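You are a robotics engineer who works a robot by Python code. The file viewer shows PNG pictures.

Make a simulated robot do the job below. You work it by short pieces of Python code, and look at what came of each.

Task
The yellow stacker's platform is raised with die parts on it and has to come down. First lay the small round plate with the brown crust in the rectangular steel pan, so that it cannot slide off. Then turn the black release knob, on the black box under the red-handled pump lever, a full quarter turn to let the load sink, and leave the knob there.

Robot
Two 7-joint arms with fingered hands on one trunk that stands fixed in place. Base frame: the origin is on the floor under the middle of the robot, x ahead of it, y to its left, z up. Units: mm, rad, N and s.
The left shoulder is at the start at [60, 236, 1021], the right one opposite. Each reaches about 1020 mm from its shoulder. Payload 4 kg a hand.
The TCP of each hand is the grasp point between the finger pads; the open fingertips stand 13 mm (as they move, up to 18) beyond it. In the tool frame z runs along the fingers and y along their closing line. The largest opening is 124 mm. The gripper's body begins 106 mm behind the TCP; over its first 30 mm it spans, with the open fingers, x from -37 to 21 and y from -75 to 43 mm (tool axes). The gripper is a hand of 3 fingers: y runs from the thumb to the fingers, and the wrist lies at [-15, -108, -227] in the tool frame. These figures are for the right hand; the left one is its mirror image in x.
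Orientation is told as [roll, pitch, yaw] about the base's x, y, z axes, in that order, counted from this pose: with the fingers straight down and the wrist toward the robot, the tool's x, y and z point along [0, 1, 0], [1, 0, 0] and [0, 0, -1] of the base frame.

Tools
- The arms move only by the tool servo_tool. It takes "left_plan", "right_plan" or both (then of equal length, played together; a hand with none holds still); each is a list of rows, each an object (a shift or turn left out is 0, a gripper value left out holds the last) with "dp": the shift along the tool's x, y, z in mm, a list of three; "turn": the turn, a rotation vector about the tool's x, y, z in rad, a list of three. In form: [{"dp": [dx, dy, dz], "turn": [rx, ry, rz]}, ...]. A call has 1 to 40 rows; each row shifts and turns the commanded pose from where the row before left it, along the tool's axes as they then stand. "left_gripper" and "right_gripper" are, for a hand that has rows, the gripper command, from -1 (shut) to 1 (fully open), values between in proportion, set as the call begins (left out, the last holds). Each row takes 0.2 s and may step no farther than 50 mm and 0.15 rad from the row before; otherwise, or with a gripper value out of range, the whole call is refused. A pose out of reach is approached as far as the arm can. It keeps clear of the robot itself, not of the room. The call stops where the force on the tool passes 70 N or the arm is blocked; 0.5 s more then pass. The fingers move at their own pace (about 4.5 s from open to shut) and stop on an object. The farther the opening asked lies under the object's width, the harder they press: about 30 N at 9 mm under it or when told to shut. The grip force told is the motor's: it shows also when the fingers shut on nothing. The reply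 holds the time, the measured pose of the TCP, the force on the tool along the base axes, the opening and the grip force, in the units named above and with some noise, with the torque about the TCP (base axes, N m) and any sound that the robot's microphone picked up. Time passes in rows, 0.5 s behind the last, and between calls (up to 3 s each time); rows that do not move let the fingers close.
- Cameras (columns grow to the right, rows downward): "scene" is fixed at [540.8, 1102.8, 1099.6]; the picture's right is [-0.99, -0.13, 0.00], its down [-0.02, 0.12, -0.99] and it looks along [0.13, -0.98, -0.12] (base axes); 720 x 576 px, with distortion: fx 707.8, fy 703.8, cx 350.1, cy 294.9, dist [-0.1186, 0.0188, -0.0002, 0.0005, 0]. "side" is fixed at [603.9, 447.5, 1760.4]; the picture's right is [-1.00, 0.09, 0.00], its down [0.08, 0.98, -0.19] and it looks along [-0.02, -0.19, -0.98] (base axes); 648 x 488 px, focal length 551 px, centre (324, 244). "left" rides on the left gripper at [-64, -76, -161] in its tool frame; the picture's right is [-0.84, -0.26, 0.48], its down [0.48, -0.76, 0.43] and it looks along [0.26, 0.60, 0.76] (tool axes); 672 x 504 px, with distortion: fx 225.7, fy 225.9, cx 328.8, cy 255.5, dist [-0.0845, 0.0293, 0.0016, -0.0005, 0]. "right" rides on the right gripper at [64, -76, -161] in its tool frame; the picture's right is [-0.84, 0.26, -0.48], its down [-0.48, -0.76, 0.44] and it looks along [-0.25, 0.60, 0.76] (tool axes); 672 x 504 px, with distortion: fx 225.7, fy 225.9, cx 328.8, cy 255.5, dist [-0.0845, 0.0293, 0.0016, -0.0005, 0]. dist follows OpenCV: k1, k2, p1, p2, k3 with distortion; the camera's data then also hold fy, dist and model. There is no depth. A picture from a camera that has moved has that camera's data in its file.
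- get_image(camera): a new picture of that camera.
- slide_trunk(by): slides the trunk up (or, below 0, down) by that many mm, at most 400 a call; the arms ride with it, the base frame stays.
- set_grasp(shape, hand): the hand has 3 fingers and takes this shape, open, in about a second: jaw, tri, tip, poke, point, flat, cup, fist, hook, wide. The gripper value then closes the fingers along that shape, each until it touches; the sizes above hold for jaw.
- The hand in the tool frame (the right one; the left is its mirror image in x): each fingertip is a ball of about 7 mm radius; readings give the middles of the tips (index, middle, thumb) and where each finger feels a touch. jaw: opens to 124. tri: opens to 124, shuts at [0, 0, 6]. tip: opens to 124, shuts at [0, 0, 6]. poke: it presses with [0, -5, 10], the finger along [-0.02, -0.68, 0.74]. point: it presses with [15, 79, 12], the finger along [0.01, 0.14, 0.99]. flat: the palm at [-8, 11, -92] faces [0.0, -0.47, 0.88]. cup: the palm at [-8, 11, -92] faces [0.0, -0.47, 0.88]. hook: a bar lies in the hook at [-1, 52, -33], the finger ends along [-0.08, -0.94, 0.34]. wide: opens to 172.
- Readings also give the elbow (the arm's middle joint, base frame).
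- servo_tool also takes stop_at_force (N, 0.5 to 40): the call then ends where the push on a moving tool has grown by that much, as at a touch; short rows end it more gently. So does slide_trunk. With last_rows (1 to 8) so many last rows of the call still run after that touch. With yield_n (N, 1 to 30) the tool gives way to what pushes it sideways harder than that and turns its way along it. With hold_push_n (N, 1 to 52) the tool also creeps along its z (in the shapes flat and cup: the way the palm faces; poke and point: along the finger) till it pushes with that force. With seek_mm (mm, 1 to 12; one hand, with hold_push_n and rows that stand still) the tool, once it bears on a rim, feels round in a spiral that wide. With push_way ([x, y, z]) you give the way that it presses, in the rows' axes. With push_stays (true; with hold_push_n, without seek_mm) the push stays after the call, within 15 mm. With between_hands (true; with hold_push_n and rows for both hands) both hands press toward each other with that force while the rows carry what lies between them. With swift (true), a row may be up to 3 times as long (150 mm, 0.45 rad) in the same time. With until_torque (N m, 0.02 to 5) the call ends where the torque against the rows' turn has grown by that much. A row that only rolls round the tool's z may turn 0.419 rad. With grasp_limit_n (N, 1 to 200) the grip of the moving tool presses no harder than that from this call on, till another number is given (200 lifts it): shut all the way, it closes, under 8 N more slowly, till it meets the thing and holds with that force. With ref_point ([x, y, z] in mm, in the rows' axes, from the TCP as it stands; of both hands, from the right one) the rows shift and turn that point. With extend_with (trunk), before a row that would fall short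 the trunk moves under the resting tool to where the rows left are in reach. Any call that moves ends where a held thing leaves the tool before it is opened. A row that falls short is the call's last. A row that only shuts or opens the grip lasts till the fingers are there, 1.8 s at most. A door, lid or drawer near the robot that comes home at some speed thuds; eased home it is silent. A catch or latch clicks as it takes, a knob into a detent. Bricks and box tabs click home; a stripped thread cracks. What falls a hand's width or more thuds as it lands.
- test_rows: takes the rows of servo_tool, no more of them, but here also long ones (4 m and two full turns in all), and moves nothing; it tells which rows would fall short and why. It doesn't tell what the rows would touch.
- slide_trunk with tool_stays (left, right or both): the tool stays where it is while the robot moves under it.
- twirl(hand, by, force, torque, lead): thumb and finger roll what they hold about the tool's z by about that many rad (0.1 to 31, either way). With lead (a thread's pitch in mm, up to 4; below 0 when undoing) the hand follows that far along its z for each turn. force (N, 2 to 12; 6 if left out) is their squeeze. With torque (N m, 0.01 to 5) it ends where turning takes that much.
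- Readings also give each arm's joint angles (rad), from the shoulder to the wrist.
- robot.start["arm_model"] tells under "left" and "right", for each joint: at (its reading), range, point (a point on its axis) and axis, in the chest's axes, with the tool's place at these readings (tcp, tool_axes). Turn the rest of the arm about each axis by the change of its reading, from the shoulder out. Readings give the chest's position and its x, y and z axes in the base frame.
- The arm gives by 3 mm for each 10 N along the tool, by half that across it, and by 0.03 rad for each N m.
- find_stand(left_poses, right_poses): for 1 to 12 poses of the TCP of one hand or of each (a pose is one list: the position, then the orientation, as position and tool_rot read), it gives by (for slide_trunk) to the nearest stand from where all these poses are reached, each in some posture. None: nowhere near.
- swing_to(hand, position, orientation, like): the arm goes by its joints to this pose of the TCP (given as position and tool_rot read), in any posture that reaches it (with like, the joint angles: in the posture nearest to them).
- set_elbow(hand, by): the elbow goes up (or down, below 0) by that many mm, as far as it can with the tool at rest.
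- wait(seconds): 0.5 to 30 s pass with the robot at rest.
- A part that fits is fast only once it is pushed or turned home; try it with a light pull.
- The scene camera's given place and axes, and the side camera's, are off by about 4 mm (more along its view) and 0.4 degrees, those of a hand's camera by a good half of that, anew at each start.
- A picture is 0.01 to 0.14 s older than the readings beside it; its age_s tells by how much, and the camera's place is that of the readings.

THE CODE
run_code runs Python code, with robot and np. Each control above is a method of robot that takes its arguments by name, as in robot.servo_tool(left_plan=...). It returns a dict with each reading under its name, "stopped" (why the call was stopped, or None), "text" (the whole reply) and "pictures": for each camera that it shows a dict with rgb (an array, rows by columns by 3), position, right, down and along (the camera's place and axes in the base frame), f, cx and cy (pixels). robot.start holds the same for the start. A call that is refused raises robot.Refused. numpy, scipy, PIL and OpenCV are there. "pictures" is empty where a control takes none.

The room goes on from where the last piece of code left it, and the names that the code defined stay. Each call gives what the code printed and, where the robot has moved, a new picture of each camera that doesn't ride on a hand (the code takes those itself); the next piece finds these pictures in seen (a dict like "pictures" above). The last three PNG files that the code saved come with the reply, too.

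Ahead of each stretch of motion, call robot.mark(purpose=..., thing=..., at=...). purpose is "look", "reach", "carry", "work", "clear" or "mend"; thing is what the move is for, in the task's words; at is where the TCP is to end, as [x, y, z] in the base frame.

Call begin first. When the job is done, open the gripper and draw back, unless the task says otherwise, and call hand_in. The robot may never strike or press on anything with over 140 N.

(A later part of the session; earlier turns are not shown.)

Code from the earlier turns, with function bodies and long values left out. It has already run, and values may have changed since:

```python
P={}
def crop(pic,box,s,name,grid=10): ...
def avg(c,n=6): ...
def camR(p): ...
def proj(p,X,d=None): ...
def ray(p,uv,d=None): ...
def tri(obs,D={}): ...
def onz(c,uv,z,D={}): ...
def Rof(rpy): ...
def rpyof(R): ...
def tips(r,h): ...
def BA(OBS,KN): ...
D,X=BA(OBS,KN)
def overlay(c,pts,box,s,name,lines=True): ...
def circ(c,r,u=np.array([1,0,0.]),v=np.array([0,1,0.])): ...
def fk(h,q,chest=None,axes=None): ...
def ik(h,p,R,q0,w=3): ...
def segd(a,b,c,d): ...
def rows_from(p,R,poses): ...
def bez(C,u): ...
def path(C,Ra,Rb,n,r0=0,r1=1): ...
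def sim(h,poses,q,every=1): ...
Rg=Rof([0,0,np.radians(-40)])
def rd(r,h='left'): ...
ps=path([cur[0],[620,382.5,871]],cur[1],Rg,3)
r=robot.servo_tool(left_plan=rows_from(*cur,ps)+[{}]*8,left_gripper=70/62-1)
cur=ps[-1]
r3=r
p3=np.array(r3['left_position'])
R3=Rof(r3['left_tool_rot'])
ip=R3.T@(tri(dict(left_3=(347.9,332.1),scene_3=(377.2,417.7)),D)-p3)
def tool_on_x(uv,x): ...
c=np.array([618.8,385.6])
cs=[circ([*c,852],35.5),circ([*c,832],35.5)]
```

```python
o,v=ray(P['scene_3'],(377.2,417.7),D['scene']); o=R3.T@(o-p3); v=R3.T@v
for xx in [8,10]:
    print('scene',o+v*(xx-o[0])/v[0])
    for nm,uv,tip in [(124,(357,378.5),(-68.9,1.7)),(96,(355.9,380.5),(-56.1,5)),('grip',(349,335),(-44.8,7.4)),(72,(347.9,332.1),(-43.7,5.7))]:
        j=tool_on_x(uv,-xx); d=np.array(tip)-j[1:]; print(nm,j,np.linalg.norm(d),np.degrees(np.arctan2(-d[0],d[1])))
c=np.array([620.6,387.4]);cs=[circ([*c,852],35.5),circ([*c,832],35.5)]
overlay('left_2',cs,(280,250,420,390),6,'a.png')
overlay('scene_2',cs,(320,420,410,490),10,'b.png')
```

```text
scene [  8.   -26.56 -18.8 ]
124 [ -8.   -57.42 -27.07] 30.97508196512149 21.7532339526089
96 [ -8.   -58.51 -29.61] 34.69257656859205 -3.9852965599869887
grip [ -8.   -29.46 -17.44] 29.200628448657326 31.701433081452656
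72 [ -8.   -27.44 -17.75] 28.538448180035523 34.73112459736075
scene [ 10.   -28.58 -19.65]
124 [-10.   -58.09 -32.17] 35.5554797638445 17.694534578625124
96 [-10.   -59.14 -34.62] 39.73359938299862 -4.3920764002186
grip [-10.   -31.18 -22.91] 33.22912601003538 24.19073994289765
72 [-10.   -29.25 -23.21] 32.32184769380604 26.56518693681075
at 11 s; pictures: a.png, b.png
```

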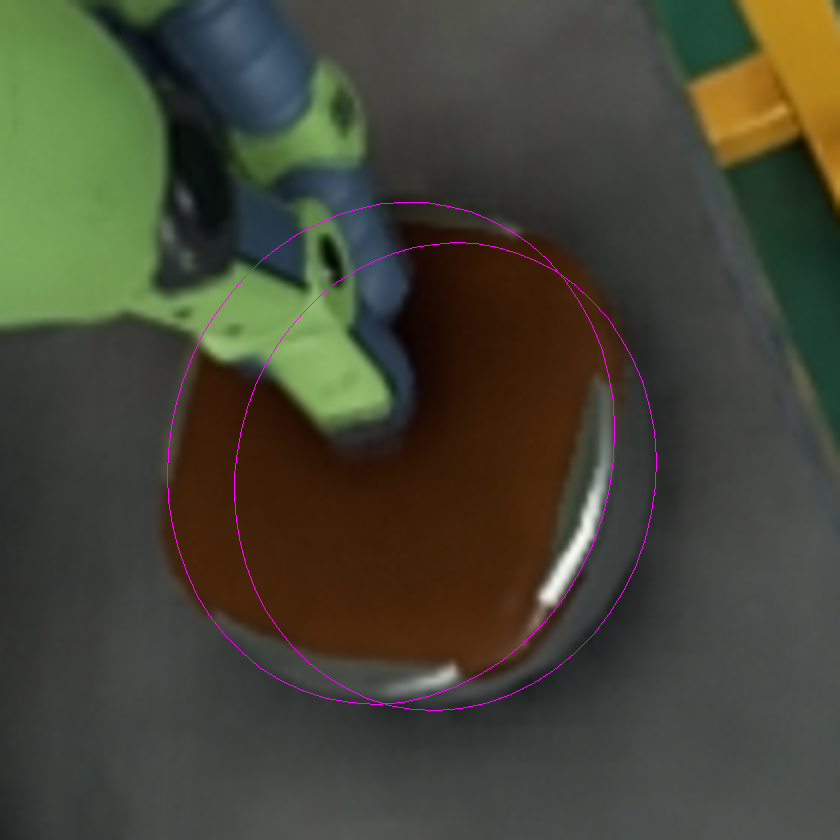

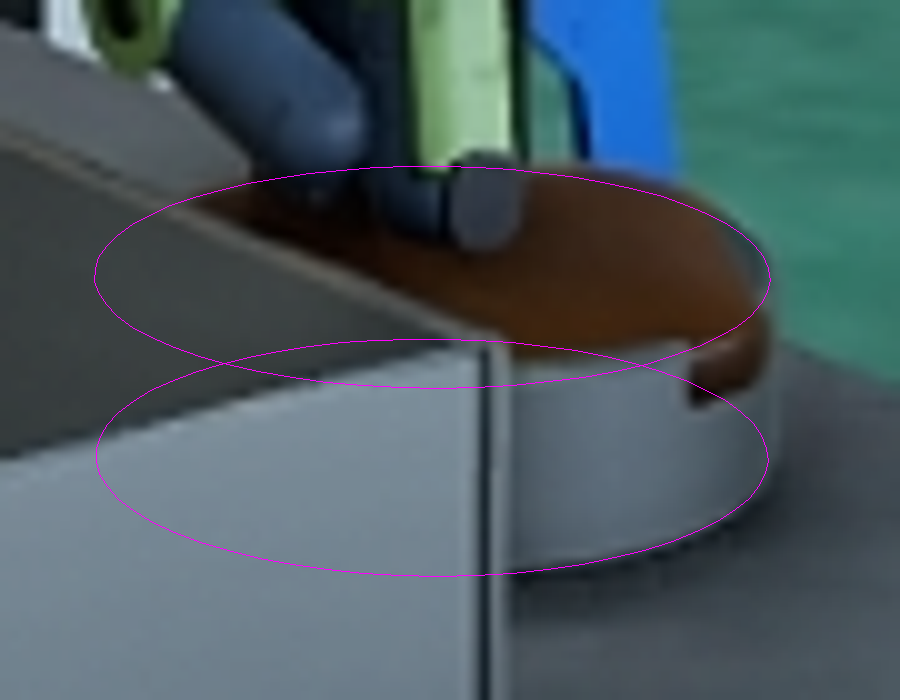

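```python
pc=np.array([620.3,387.0,846.5]); g=pc+15.5*Rg[:,1]
robot.mark(purpose='mend',thing='small round plate with the brown crust',at=g.round().tolist())
g=g+[0.9,1.3,0]
ps=path([cur[0],g+[0,0,27],g+[0,0,24],g],Rg,Rg,7)
r=robot.servo_tool(left_plan=[{}]*4+rows_from(*cur,ps),left_gripper=114/62-1); cur=ps[-1]; rd(r)
print('plate in tool',Rg.T@(pc-r['left_position']))
def look():
    P['left_2']=avg('left',2);P['scene_2']=avg('scene',2)
    crop(P['left_2'],(250,220,450,440),4,'a.png',0);crop(P['scene_2'],(290,370,440,490),6,'b.png',0)
look()
```

```text
stopped None
t: 14.1
left_position: [633.2, 377.0, 845.5]
left_tool_rot: [-0.001, 0.002, -0.695]
left_force: [-0.5, -0.1, -0.7]
left_wrist_torque: [0.01, 0.01, 0.0]
left_opening: 114.2
left_grasp_force: 0.0
left_shape: jaw
left_fingertips: [[-7.8, 63.8, 4.9], [8.5, 63.8, 5.3], [-0.4, -65.4, 4.4]]
left_joint angles: [0.353, 0.489, -0.012, 1.772, 0.534, 0.515, -1.566]
left_elbow: [268.1, 420.4, 1306.9]
left joints allow a turn about the tool's z of: [2.618, -4.363]
trunk travel left (down, up): [-384.0, 206.0]
chest position: [1.9, 0.7, 1020.7]
chest axes: [[1.0, 0.0, -0.0021], [0.0, 1.0, -0.0011], [0.0021, 0.0011, 1.0]]
plate in tool [ -0.63 -16.31  -1.  ]
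at 14 s; pictures: scene, side, a.png, b.png
```

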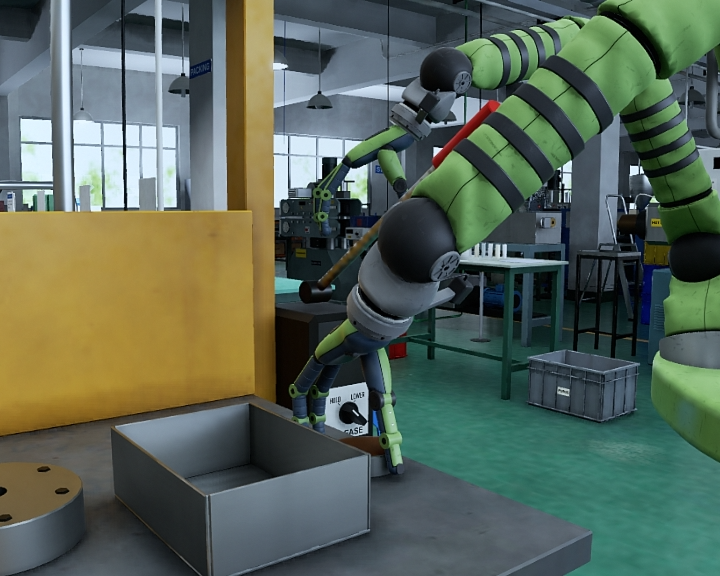

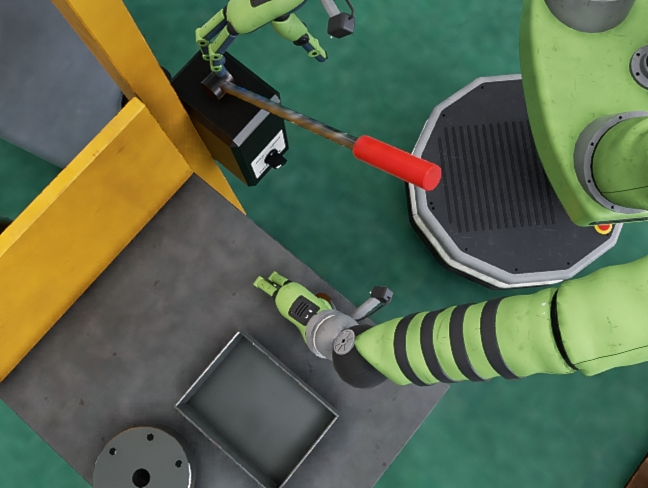

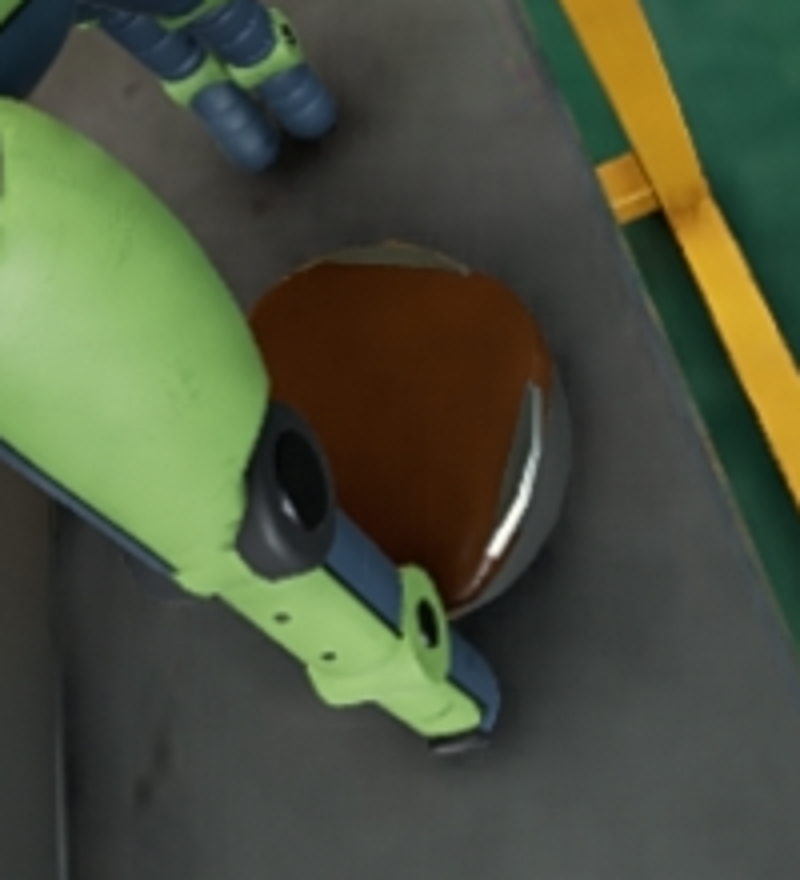

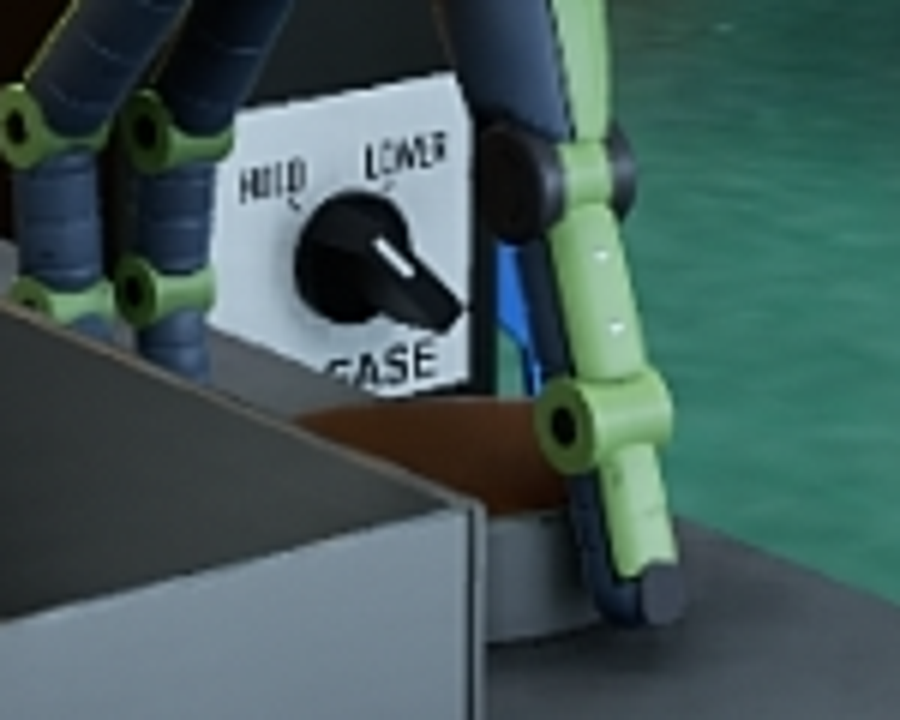

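```python
r=robot.servo_tool(left_plan=[{}],left_gripper=-1,grasp_limit_n=7); rd(r)
look()
```

```text
stopped None
t: 17.6
left_position: [633.6, 376.6, 845.7]
left_tool_rot: [-0.001, 0.002, -0.695]
left_force: [1.4, -1.4, 0.3]
left_mean force: [0.12, -0.1, 0.15]
left_wrist_torque: [0.07, 0.02, 0.01]
left_opening: 71.1
left_grasp_force: 7.1
left_shape: jaw
left_fingertips: [[-8.2, 21.2, 4.7], [8.8, 20.4, 6.3], [0.1, -63.8, 3.8]]
left_touch: [[-6.7, 17.3, 5.1], [7.9, 16.2, 5.7], [0.0, -54.7, -6.3]]
left_joint angles: [0.351, 0.49, -0.012, 1.772, 0.532, 0.515, -1.564]
left_elbow: [268.7, 420.0, 1305.1]
left joints allow a turn about the tool's z of: [2.618, -4.363]
trunk travel left (down, up): [-384.0, 206.0]
chest position: [2.0, 0.5, 1020.7]
chest axes: [[1.0, 0.0, -0.0021], [0.0, 1.0, -0.001], [0.0021, 0.001, 1.0]]
at 18 s; pictures: scene, side, a.png, b.png
```

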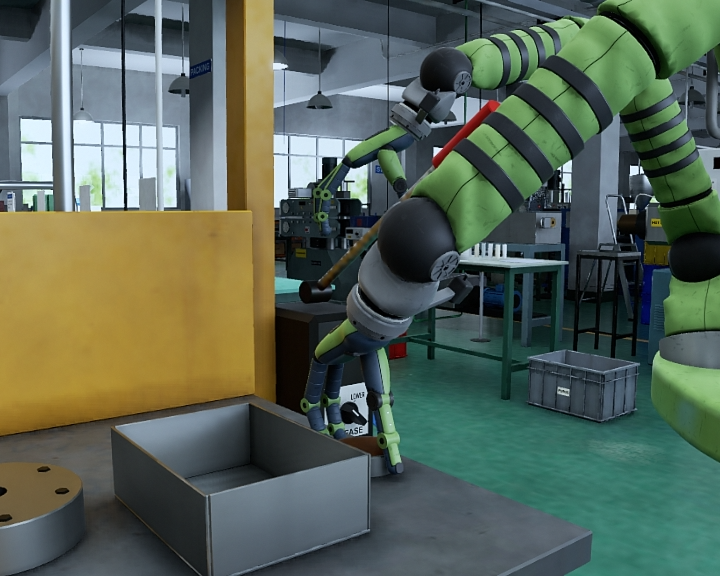

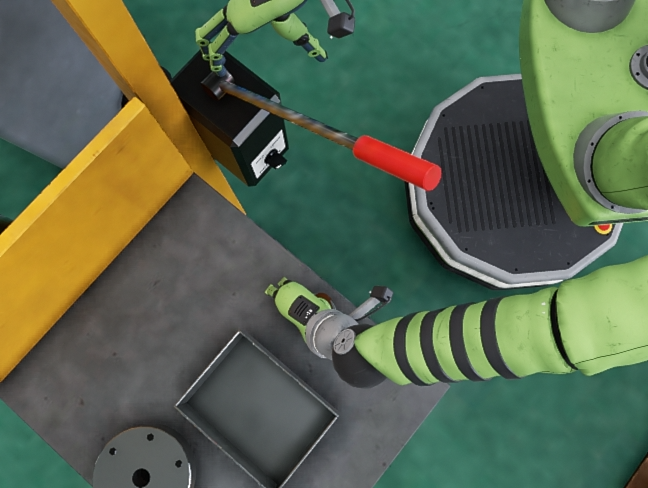

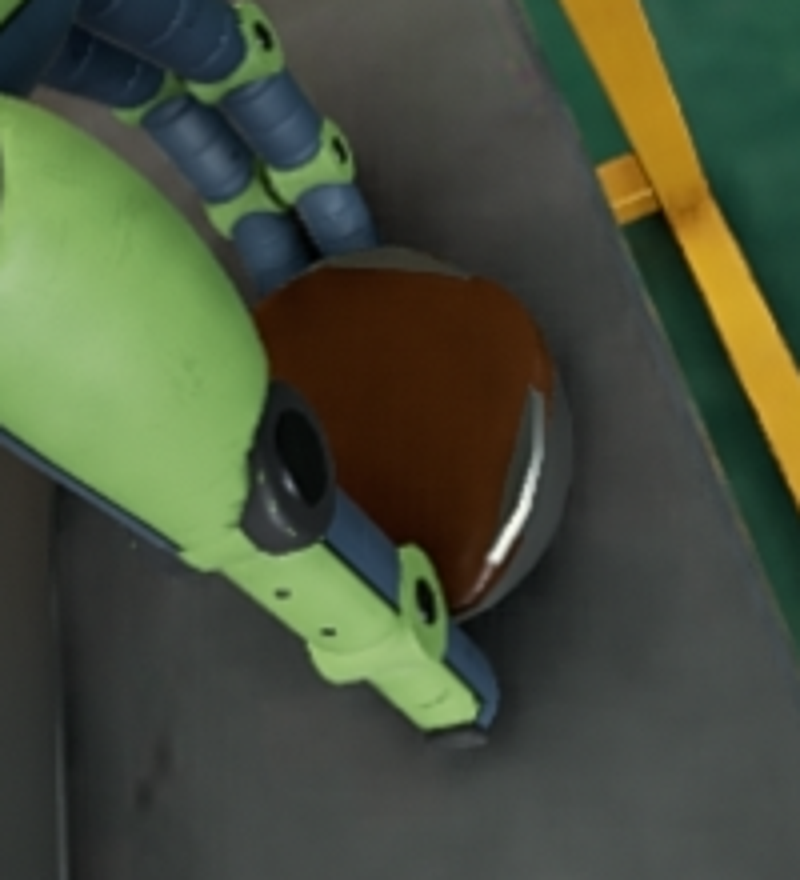

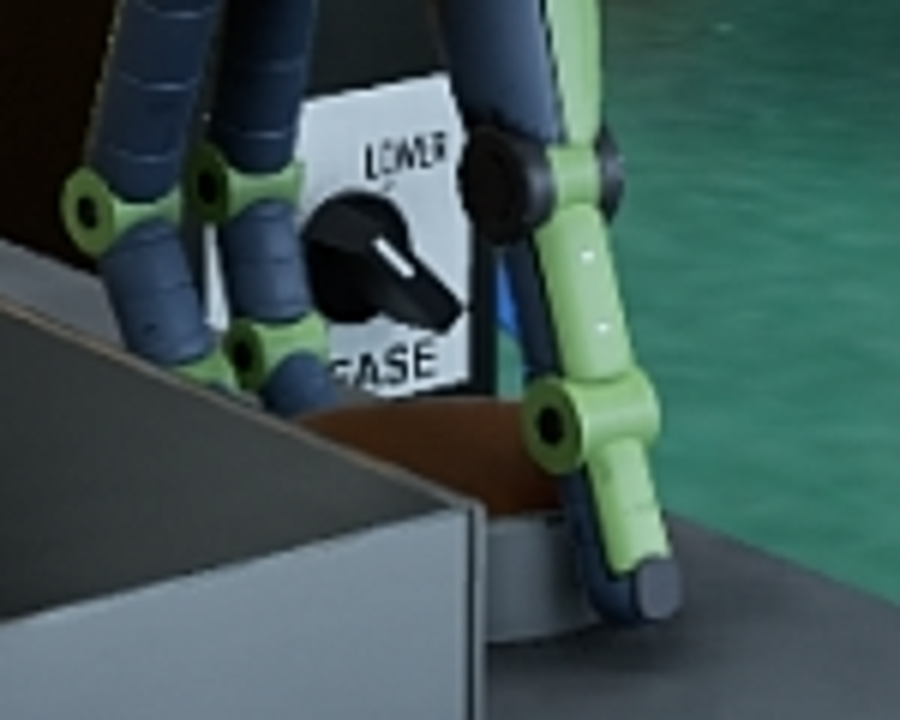

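```python
r=robot.servo_tool(left_plan=[{},{}],left_gripper=-1,grasp_limit_n=26); rd(r)
look()
```

```text
stopped None
t: 18.5
left_position: [631.8, 376.9, 849.7]
left_tool_rot: [0.002, 0.018, -0.693]
left_force: [-3.0, -0.5, 10.3]
left_mean force: [-0.81, -0.51, 4.7]
left_wrist_torque: [0.47, 0.62, 0.1]
left_opening: 54.8
left_grasp_force: 26.2
left_shape: jaw
left_fingertips: [[-8.5, 21.9, 6.5], [8.0, 20.9, 7.8], [-0.6, -59.9, 0.6]]
left_touch: [[-7.0, 17.5, 5.7], [6.8, 16.7, 8.3], [0.0, -51.8, -1.7]]
left_joint angles: [0.326, 0.485, -0.035, 1.766, 0.51, 0.522, -1.532]
left_elbow: [271.5, 416.9, 1308.3]
left joints allow a turn about the tool's z of: [2.618, -4.363]
trunk travel left (down, up): [-384.0, 206.0]
chest position: [1.4, 0.8, 1020.1]
chest axes: [[1.0, 0.0002, -0.0013], [-0.0002, 1.0, -0.0007], [0.0013, 0.0007, 1.0]]
at 18 s; pictures: scene, side, a.png, b.png
```

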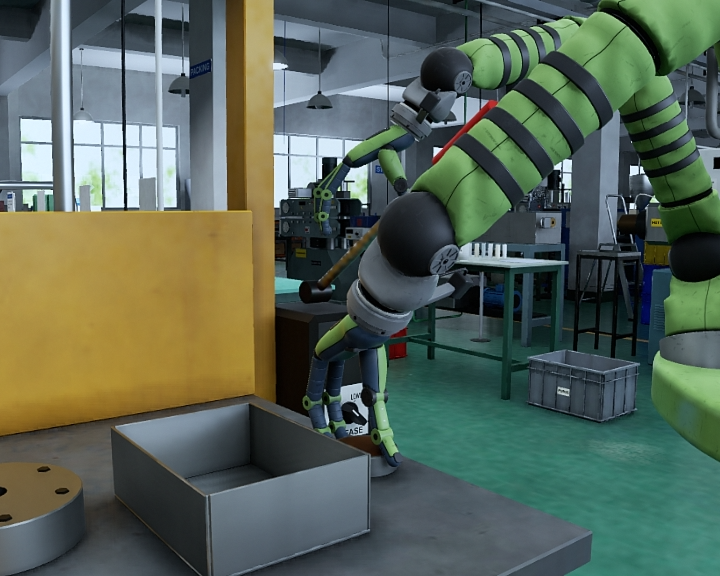

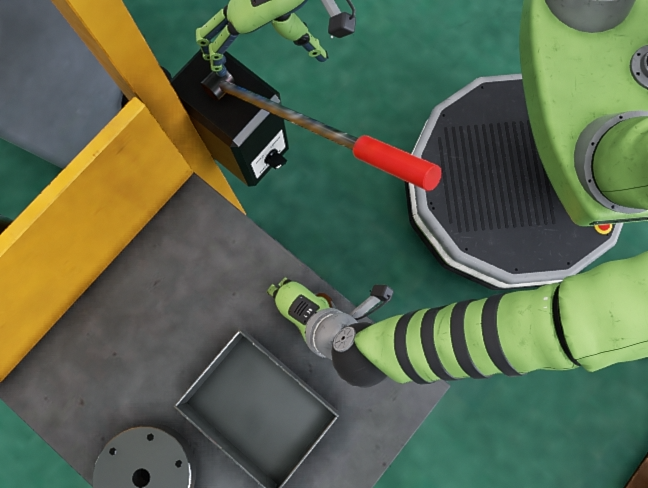

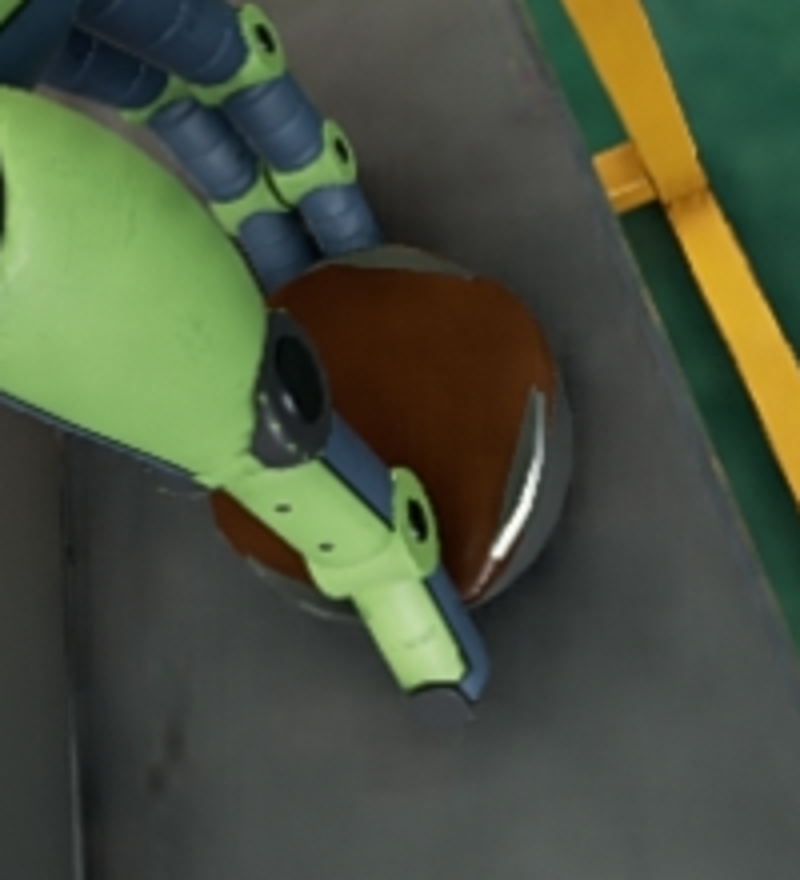

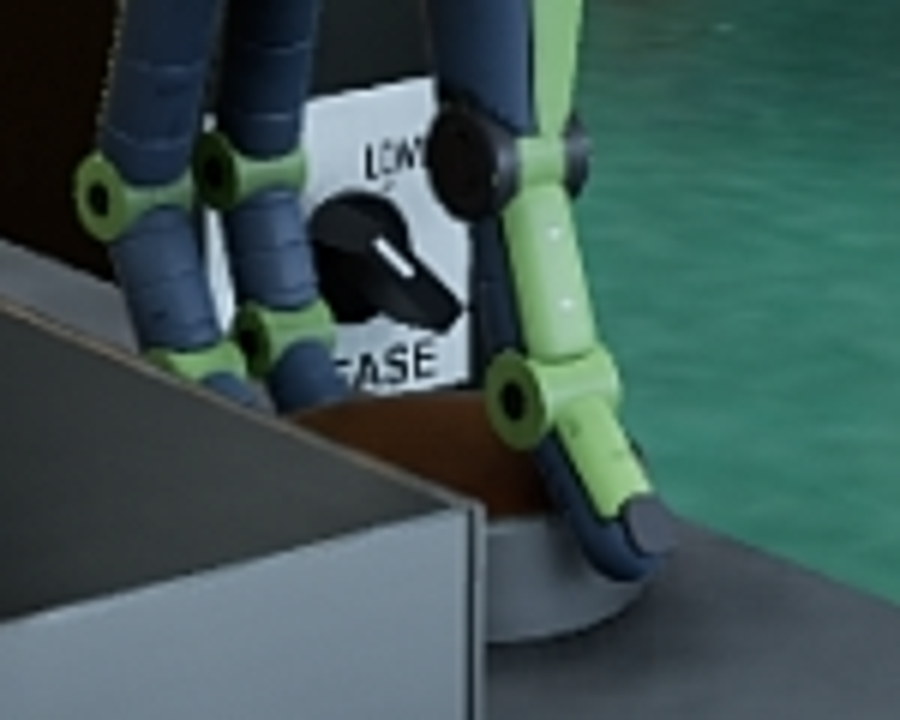

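```python
g=cur[0]-6.5*Rg[:,1]
robot.mark(purpose='mend',thing='small round plate with the brown crust',at=g.round().tolist())
ps=path([cur[0],g],Rg,Rg,4)
r=robot.servo_tool(left_plan=[{}]+rows_from(*cur,ps)+[{}]*6,left_gripper=0.55,grasp_limit_n=7); cur=ps[-1]; rd(r)
look()
cs=[circ([620.3,387,852],35.5),circ([620.3,387,832],35.5)]
overlay('left_2',cs,(280,250,420,420),5,'c.png')
```

```text
stopped None
t: 23.3
left_position: [629.0, 380.8, 845.1]
left_tool_rot: [0.006, 0.001, -0.702]
left_force: [0.2, -0.2, 0.3]
left_mean force: [0.33, 0.08, -0.14]
left_wrist_torque: [-0.01, -0.03, -0.01]
left_opening: 96.1
left_grasp_force: 0.1
left_shape: jaw
left_fingertips: [[-7.5, 55.4, 5.4], [9.3, 54.9, 4.9], [-0.5, -55.8, 3.9]]
left_joint angles: [0.37, 0.48, -0.002, 1.785, 0.538, 0.511, -1.59]
left_elbow: [263.8, 422.6, 1308.0]
left joints allow a turn about the tool's z of: [2.618, -4.538]
trunk travel left (down, up): [-384.0, 206.0]
chest position: [0.8, 0.5, 1020.6]
chest axes: [[1.0, 0.0, -0.0021], [0.0, 1.0, -0.0012], [0.0021, 0.0012, 1.0]]
at 23 s; pictures: scene, side, a.png, b.png, c.png
```

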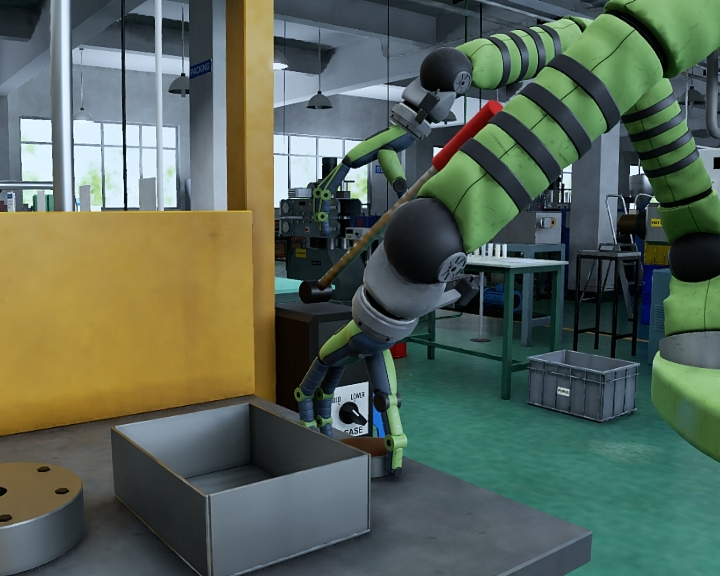

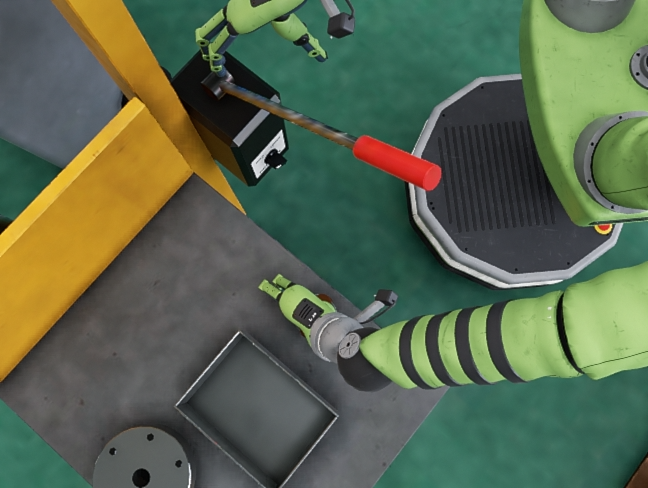

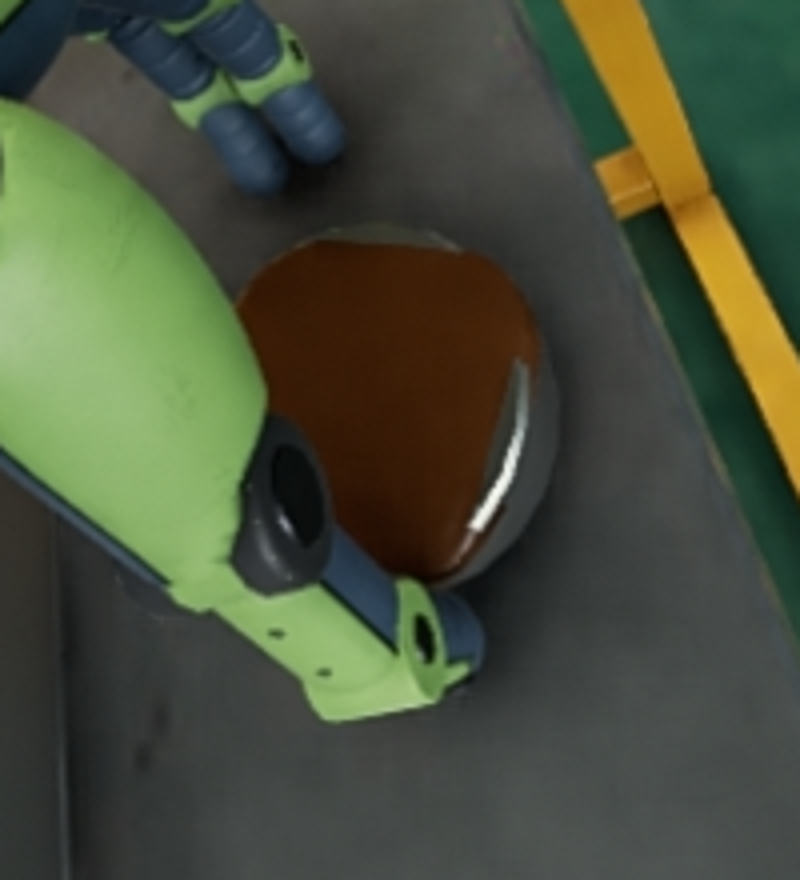

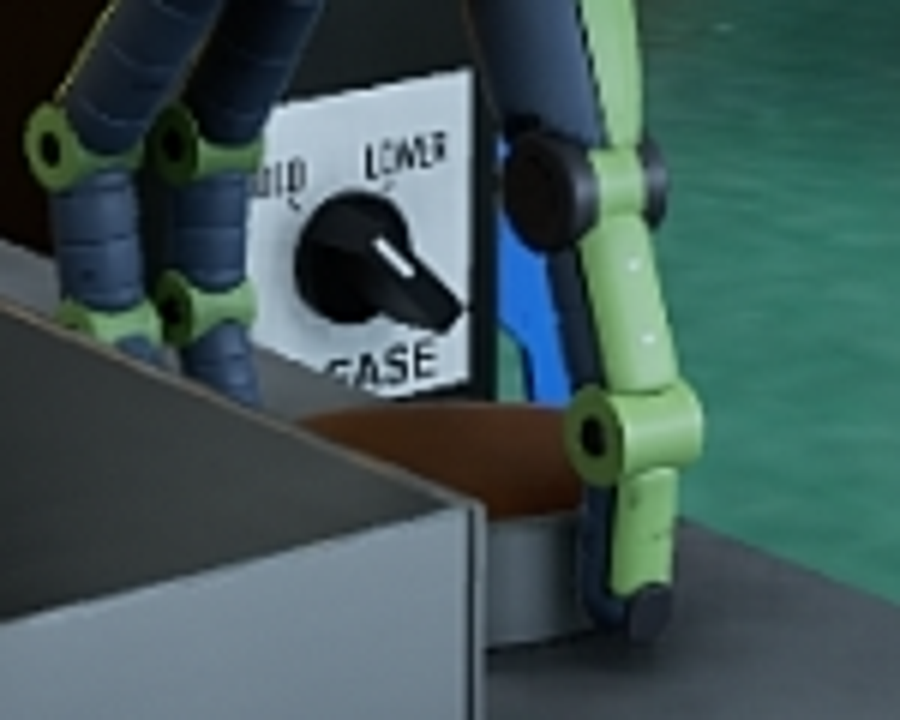

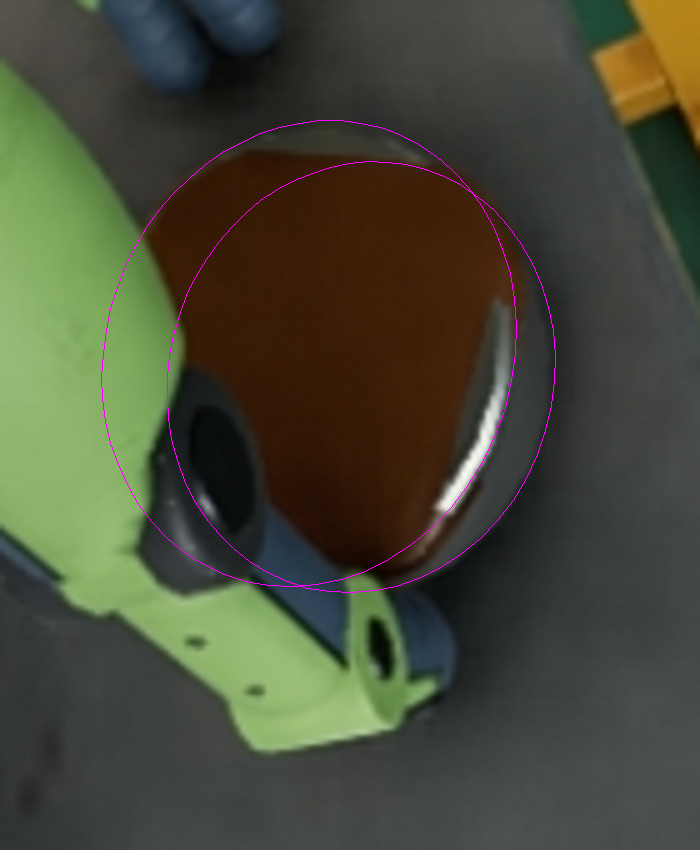

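```python
r=robot.servo_tool(left_plan=[{}],left_gripper=-1,grasp_limit_n=7.8); rd(r)
look()
```

```text
stopped None
t: 26.4
left_position: [628.8, 380.7, 846.2]
left_tool_rot: [0.004, 0.001, -0.702]
left_force: [1.0, -2.0, 3.1]
left_mean force: [0.25, -0.49, 0.55]
left_wrist_torque: [0.12, 0.11, -0.02]
left_opening: 63.7
left_grasp_force: 8.1
left_shape: jaw
left_fingertips: [[-8.8, 26.0, 4.9], [9.4, 26.0, 5.0], [0.0, -61.9, 1.2]]
left_touch: [[-6.3, 22.3, 5.4], [7.9, 20.7, 5.0], [0.4, -49.4, -5.1]]
left_joint angles: [0.368, 0.482, -0.005, 1.78, 0.536, 0.517, -1.585]
left_elbow: [264.0, 424.0, 1307.0]
left joints allow a turn about the tool's z of: [2.618, -4.538]
trunk travel left (down, up): [-384.0, 206.0]
chest position: [0.7, 0.3, 1020.6]
chest axes: [[1.0, 0.0, -0.002], [0.0, 1.0, -0.0009], [0.002, 0.0009, 1.0]]
at 26 s; pictures: scene, side, a.png, b.png
```

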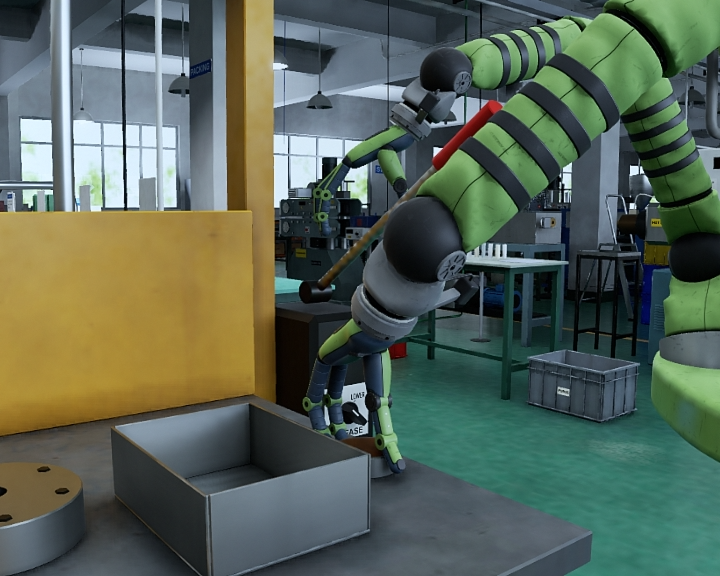

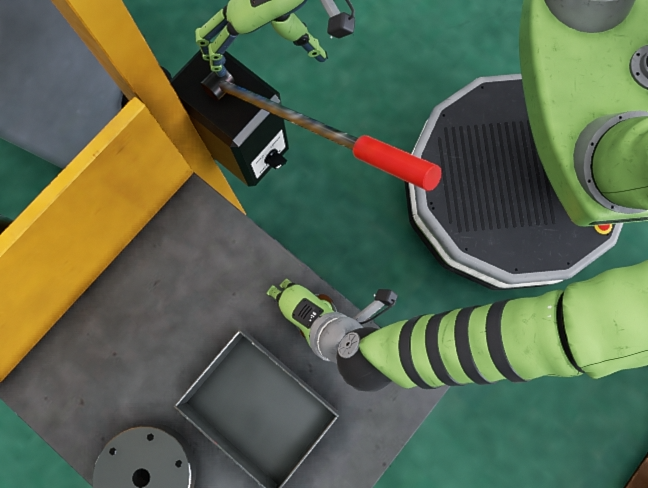

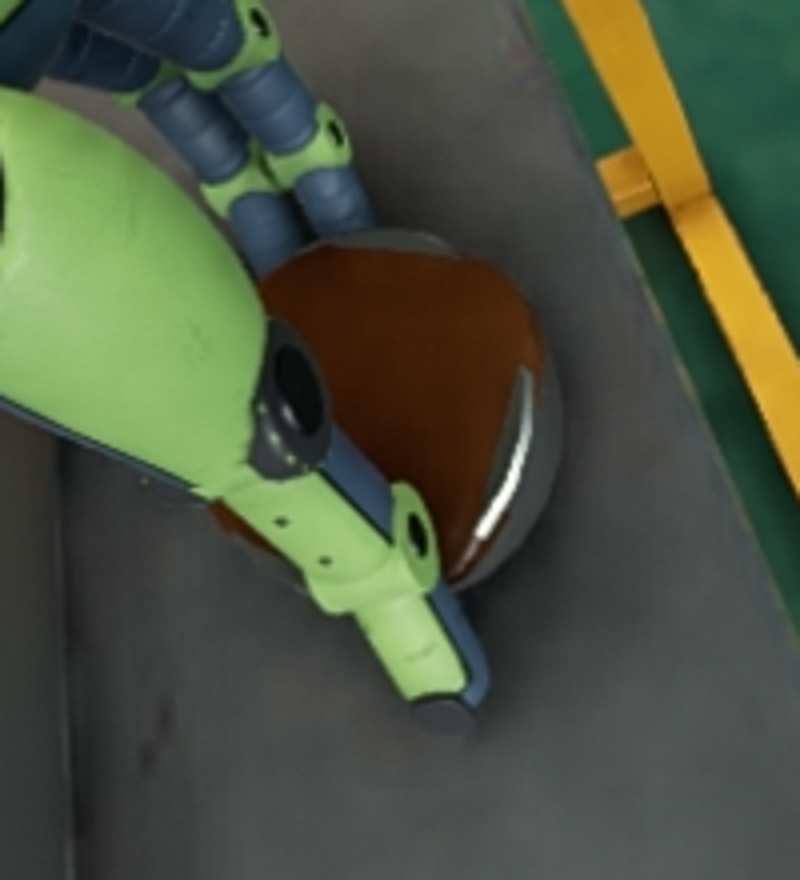

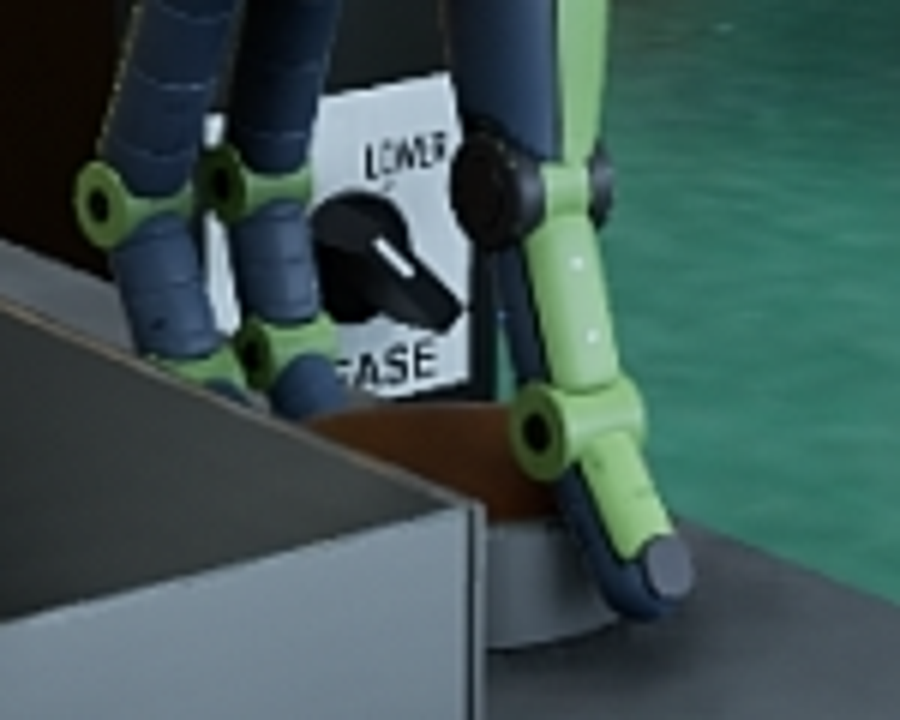

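```python
g=cur[0]-38*Rg[:,1]+[0,0,1.5]
robot.mark(purpose='mend',thing='small round plate with the brown crust',at=g.round().tolist())
ps=path([cur[0],g],Rg,Rg,12)
r=robot.servo_tool(left_plan=[{}]*4+rows_from(*cur,ps),left_gripper=1); cur=ps[-1]; rd(r)
look()
cs=[circ([619.3,387.8,852],35.5),circ([619.3,387.8,832],35.5)]
overlay('left_2',cs,(270,200,410,370),5,'c.png')
print(Rof(r['left_tool_rot']).T@(np.array([619.3,387.8,842])-r['left_position']))
```

```text
stopped None
t: 31.2
left_position: [598.9, 406.2, 846.5]
left_tool_rot: [0.0, -0.003, -0.7]
left_force: [-0.4, -1.1, 0.3]
left_wrist_torque: [0.0, -0.02, -0.01]
left_opening: 118.3
left_grasp_force: 0.0
left_shape: jaw
left_fingertips: [[-8.2, 69.1, 6.2], [8.9, 69.4, 5.2], [-0.8, -69.3, 1.3]]
left_joint angles: [0.447, 0.431, 0.014, 1.834, 0.559, 0.538, -1.658]
left_elbow: [242.2, 436.8, 1315.6]
left joints allow a turn about the tool's z of: [2.793, -1.222]
trunk travel left (down, up): [-384.0, 206.0]
chest position: [0.7, 0.5, 1020.6]
chest axes: [[1.0, 0.0, -0.002], [0.0, 1.0, -0.0012], [0.002, 0.0012, 1.0]]
[-0.93 27.44  4.58]
at 31 s; pictures: scene, side, a.png, b.png, c.png
```

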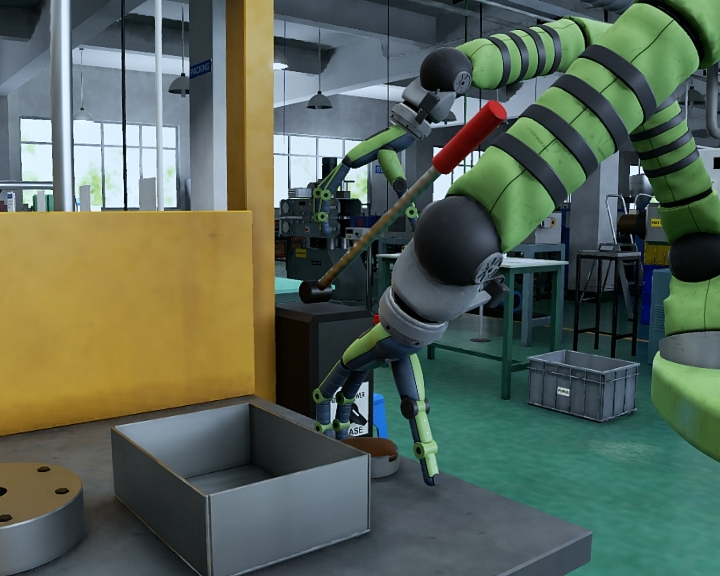

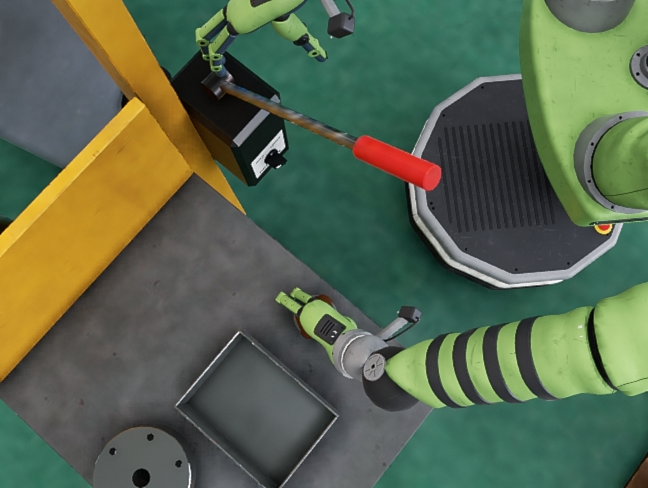

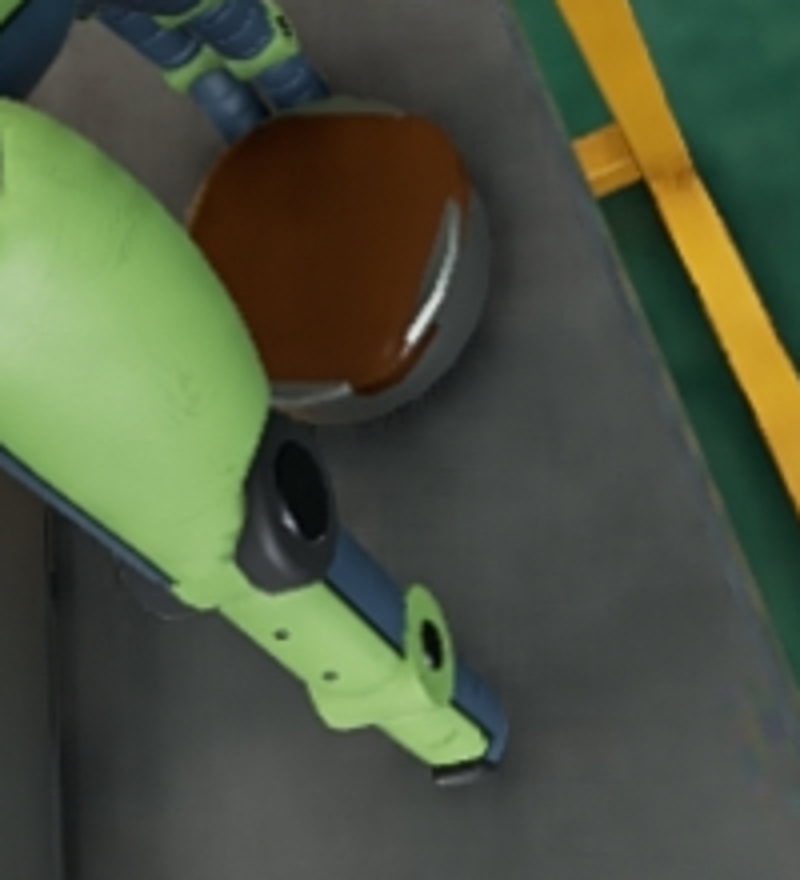

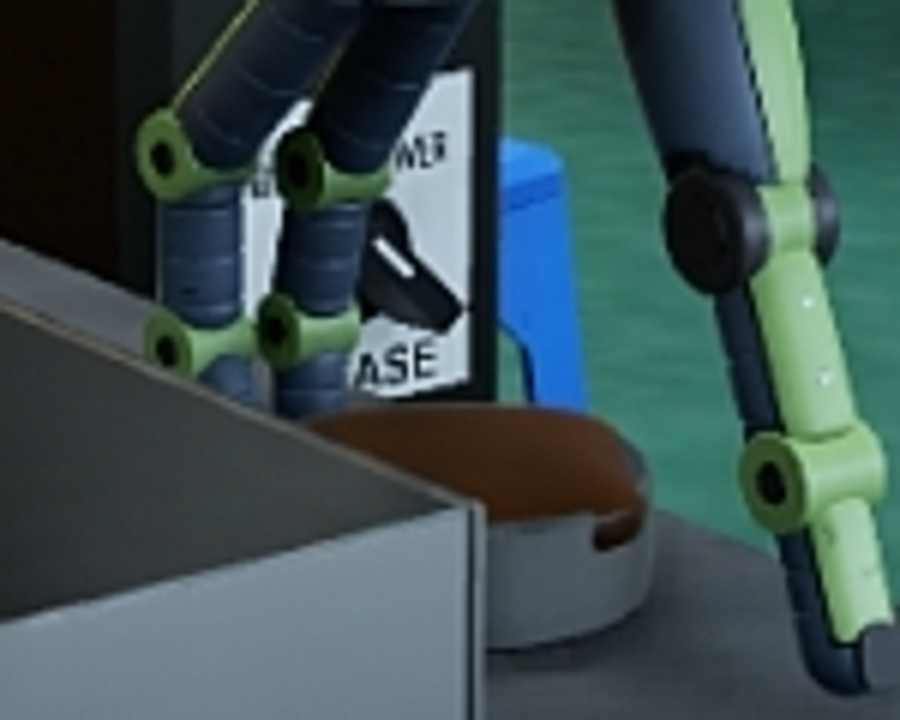

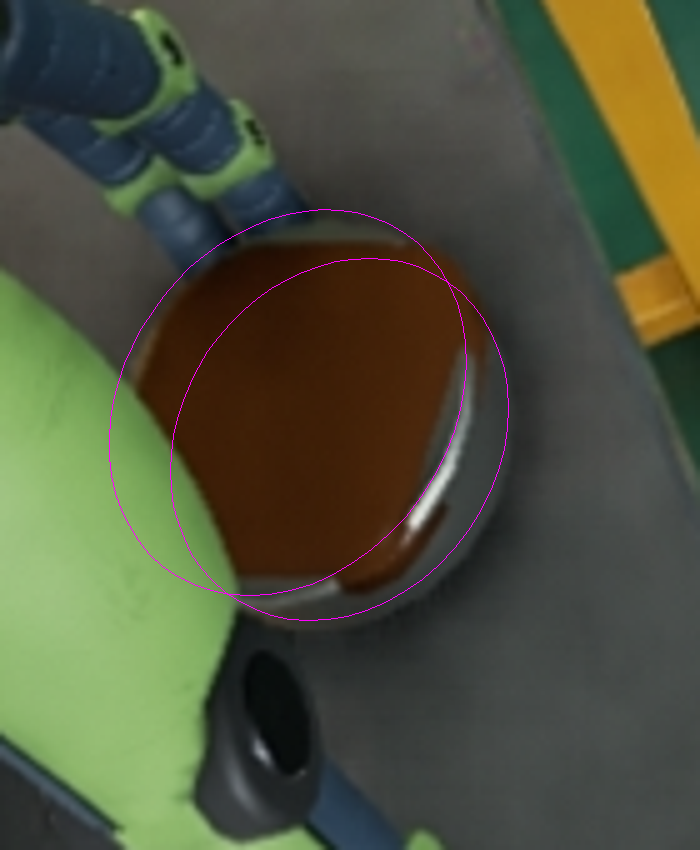

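```python
rows=[dict(dp=[-0.5,0,-2]),dict(dp=[-0.5,0,-2])]+[{}]*5+[dict(dp=[0,0,2]),dict(dp=[0,0,2])]+[{}]*10
r=robot.servo_tool(left_plan=rows,left_gripper=-1,grasp_limit_n=18); cur=(cur[0]-Rg[:,0],Rg); rd(r)
look()
```

```text
stopped None
t: 35.5
left_position: [598.1, 405.4, 847.6]
left_tool_rot: [0.0, -0.001, -0.7]
left_force: [-0.3, 1.1, -0.1]
left_mean force: [0.04, -0.12, 0.0]
left_wrist_torque: [-0.01, -0.03, 0.0]
left_opening: 105.1
left_grasp_force: 0.1
left_shape: jaw
left_fingertips: [[-9.2, 64.6, 4.5], [8.2, 64.5, 5.4], [0.6, -53.4, 4.9]]
left_joint angles: [0.445, 0.429, 0.016, 1.838, 0.557, 0.536, -1.656]
left_elbow: [241.0, 435.4, 1316.8]
left joints allow a turn about the tool's z of: [2.793, -1.222]
trunk travel left (down, up): [-384.0, 206.0]
chest position: [0.7, 0.5, 1020.6]
chest axes: [[1.0, 0.0, -0.002], [0.0, 1.0, -0.0012], [0.002, 0.0012, 1.0]]
at 36 s; pictures: scene, side, a.png, b.png
```

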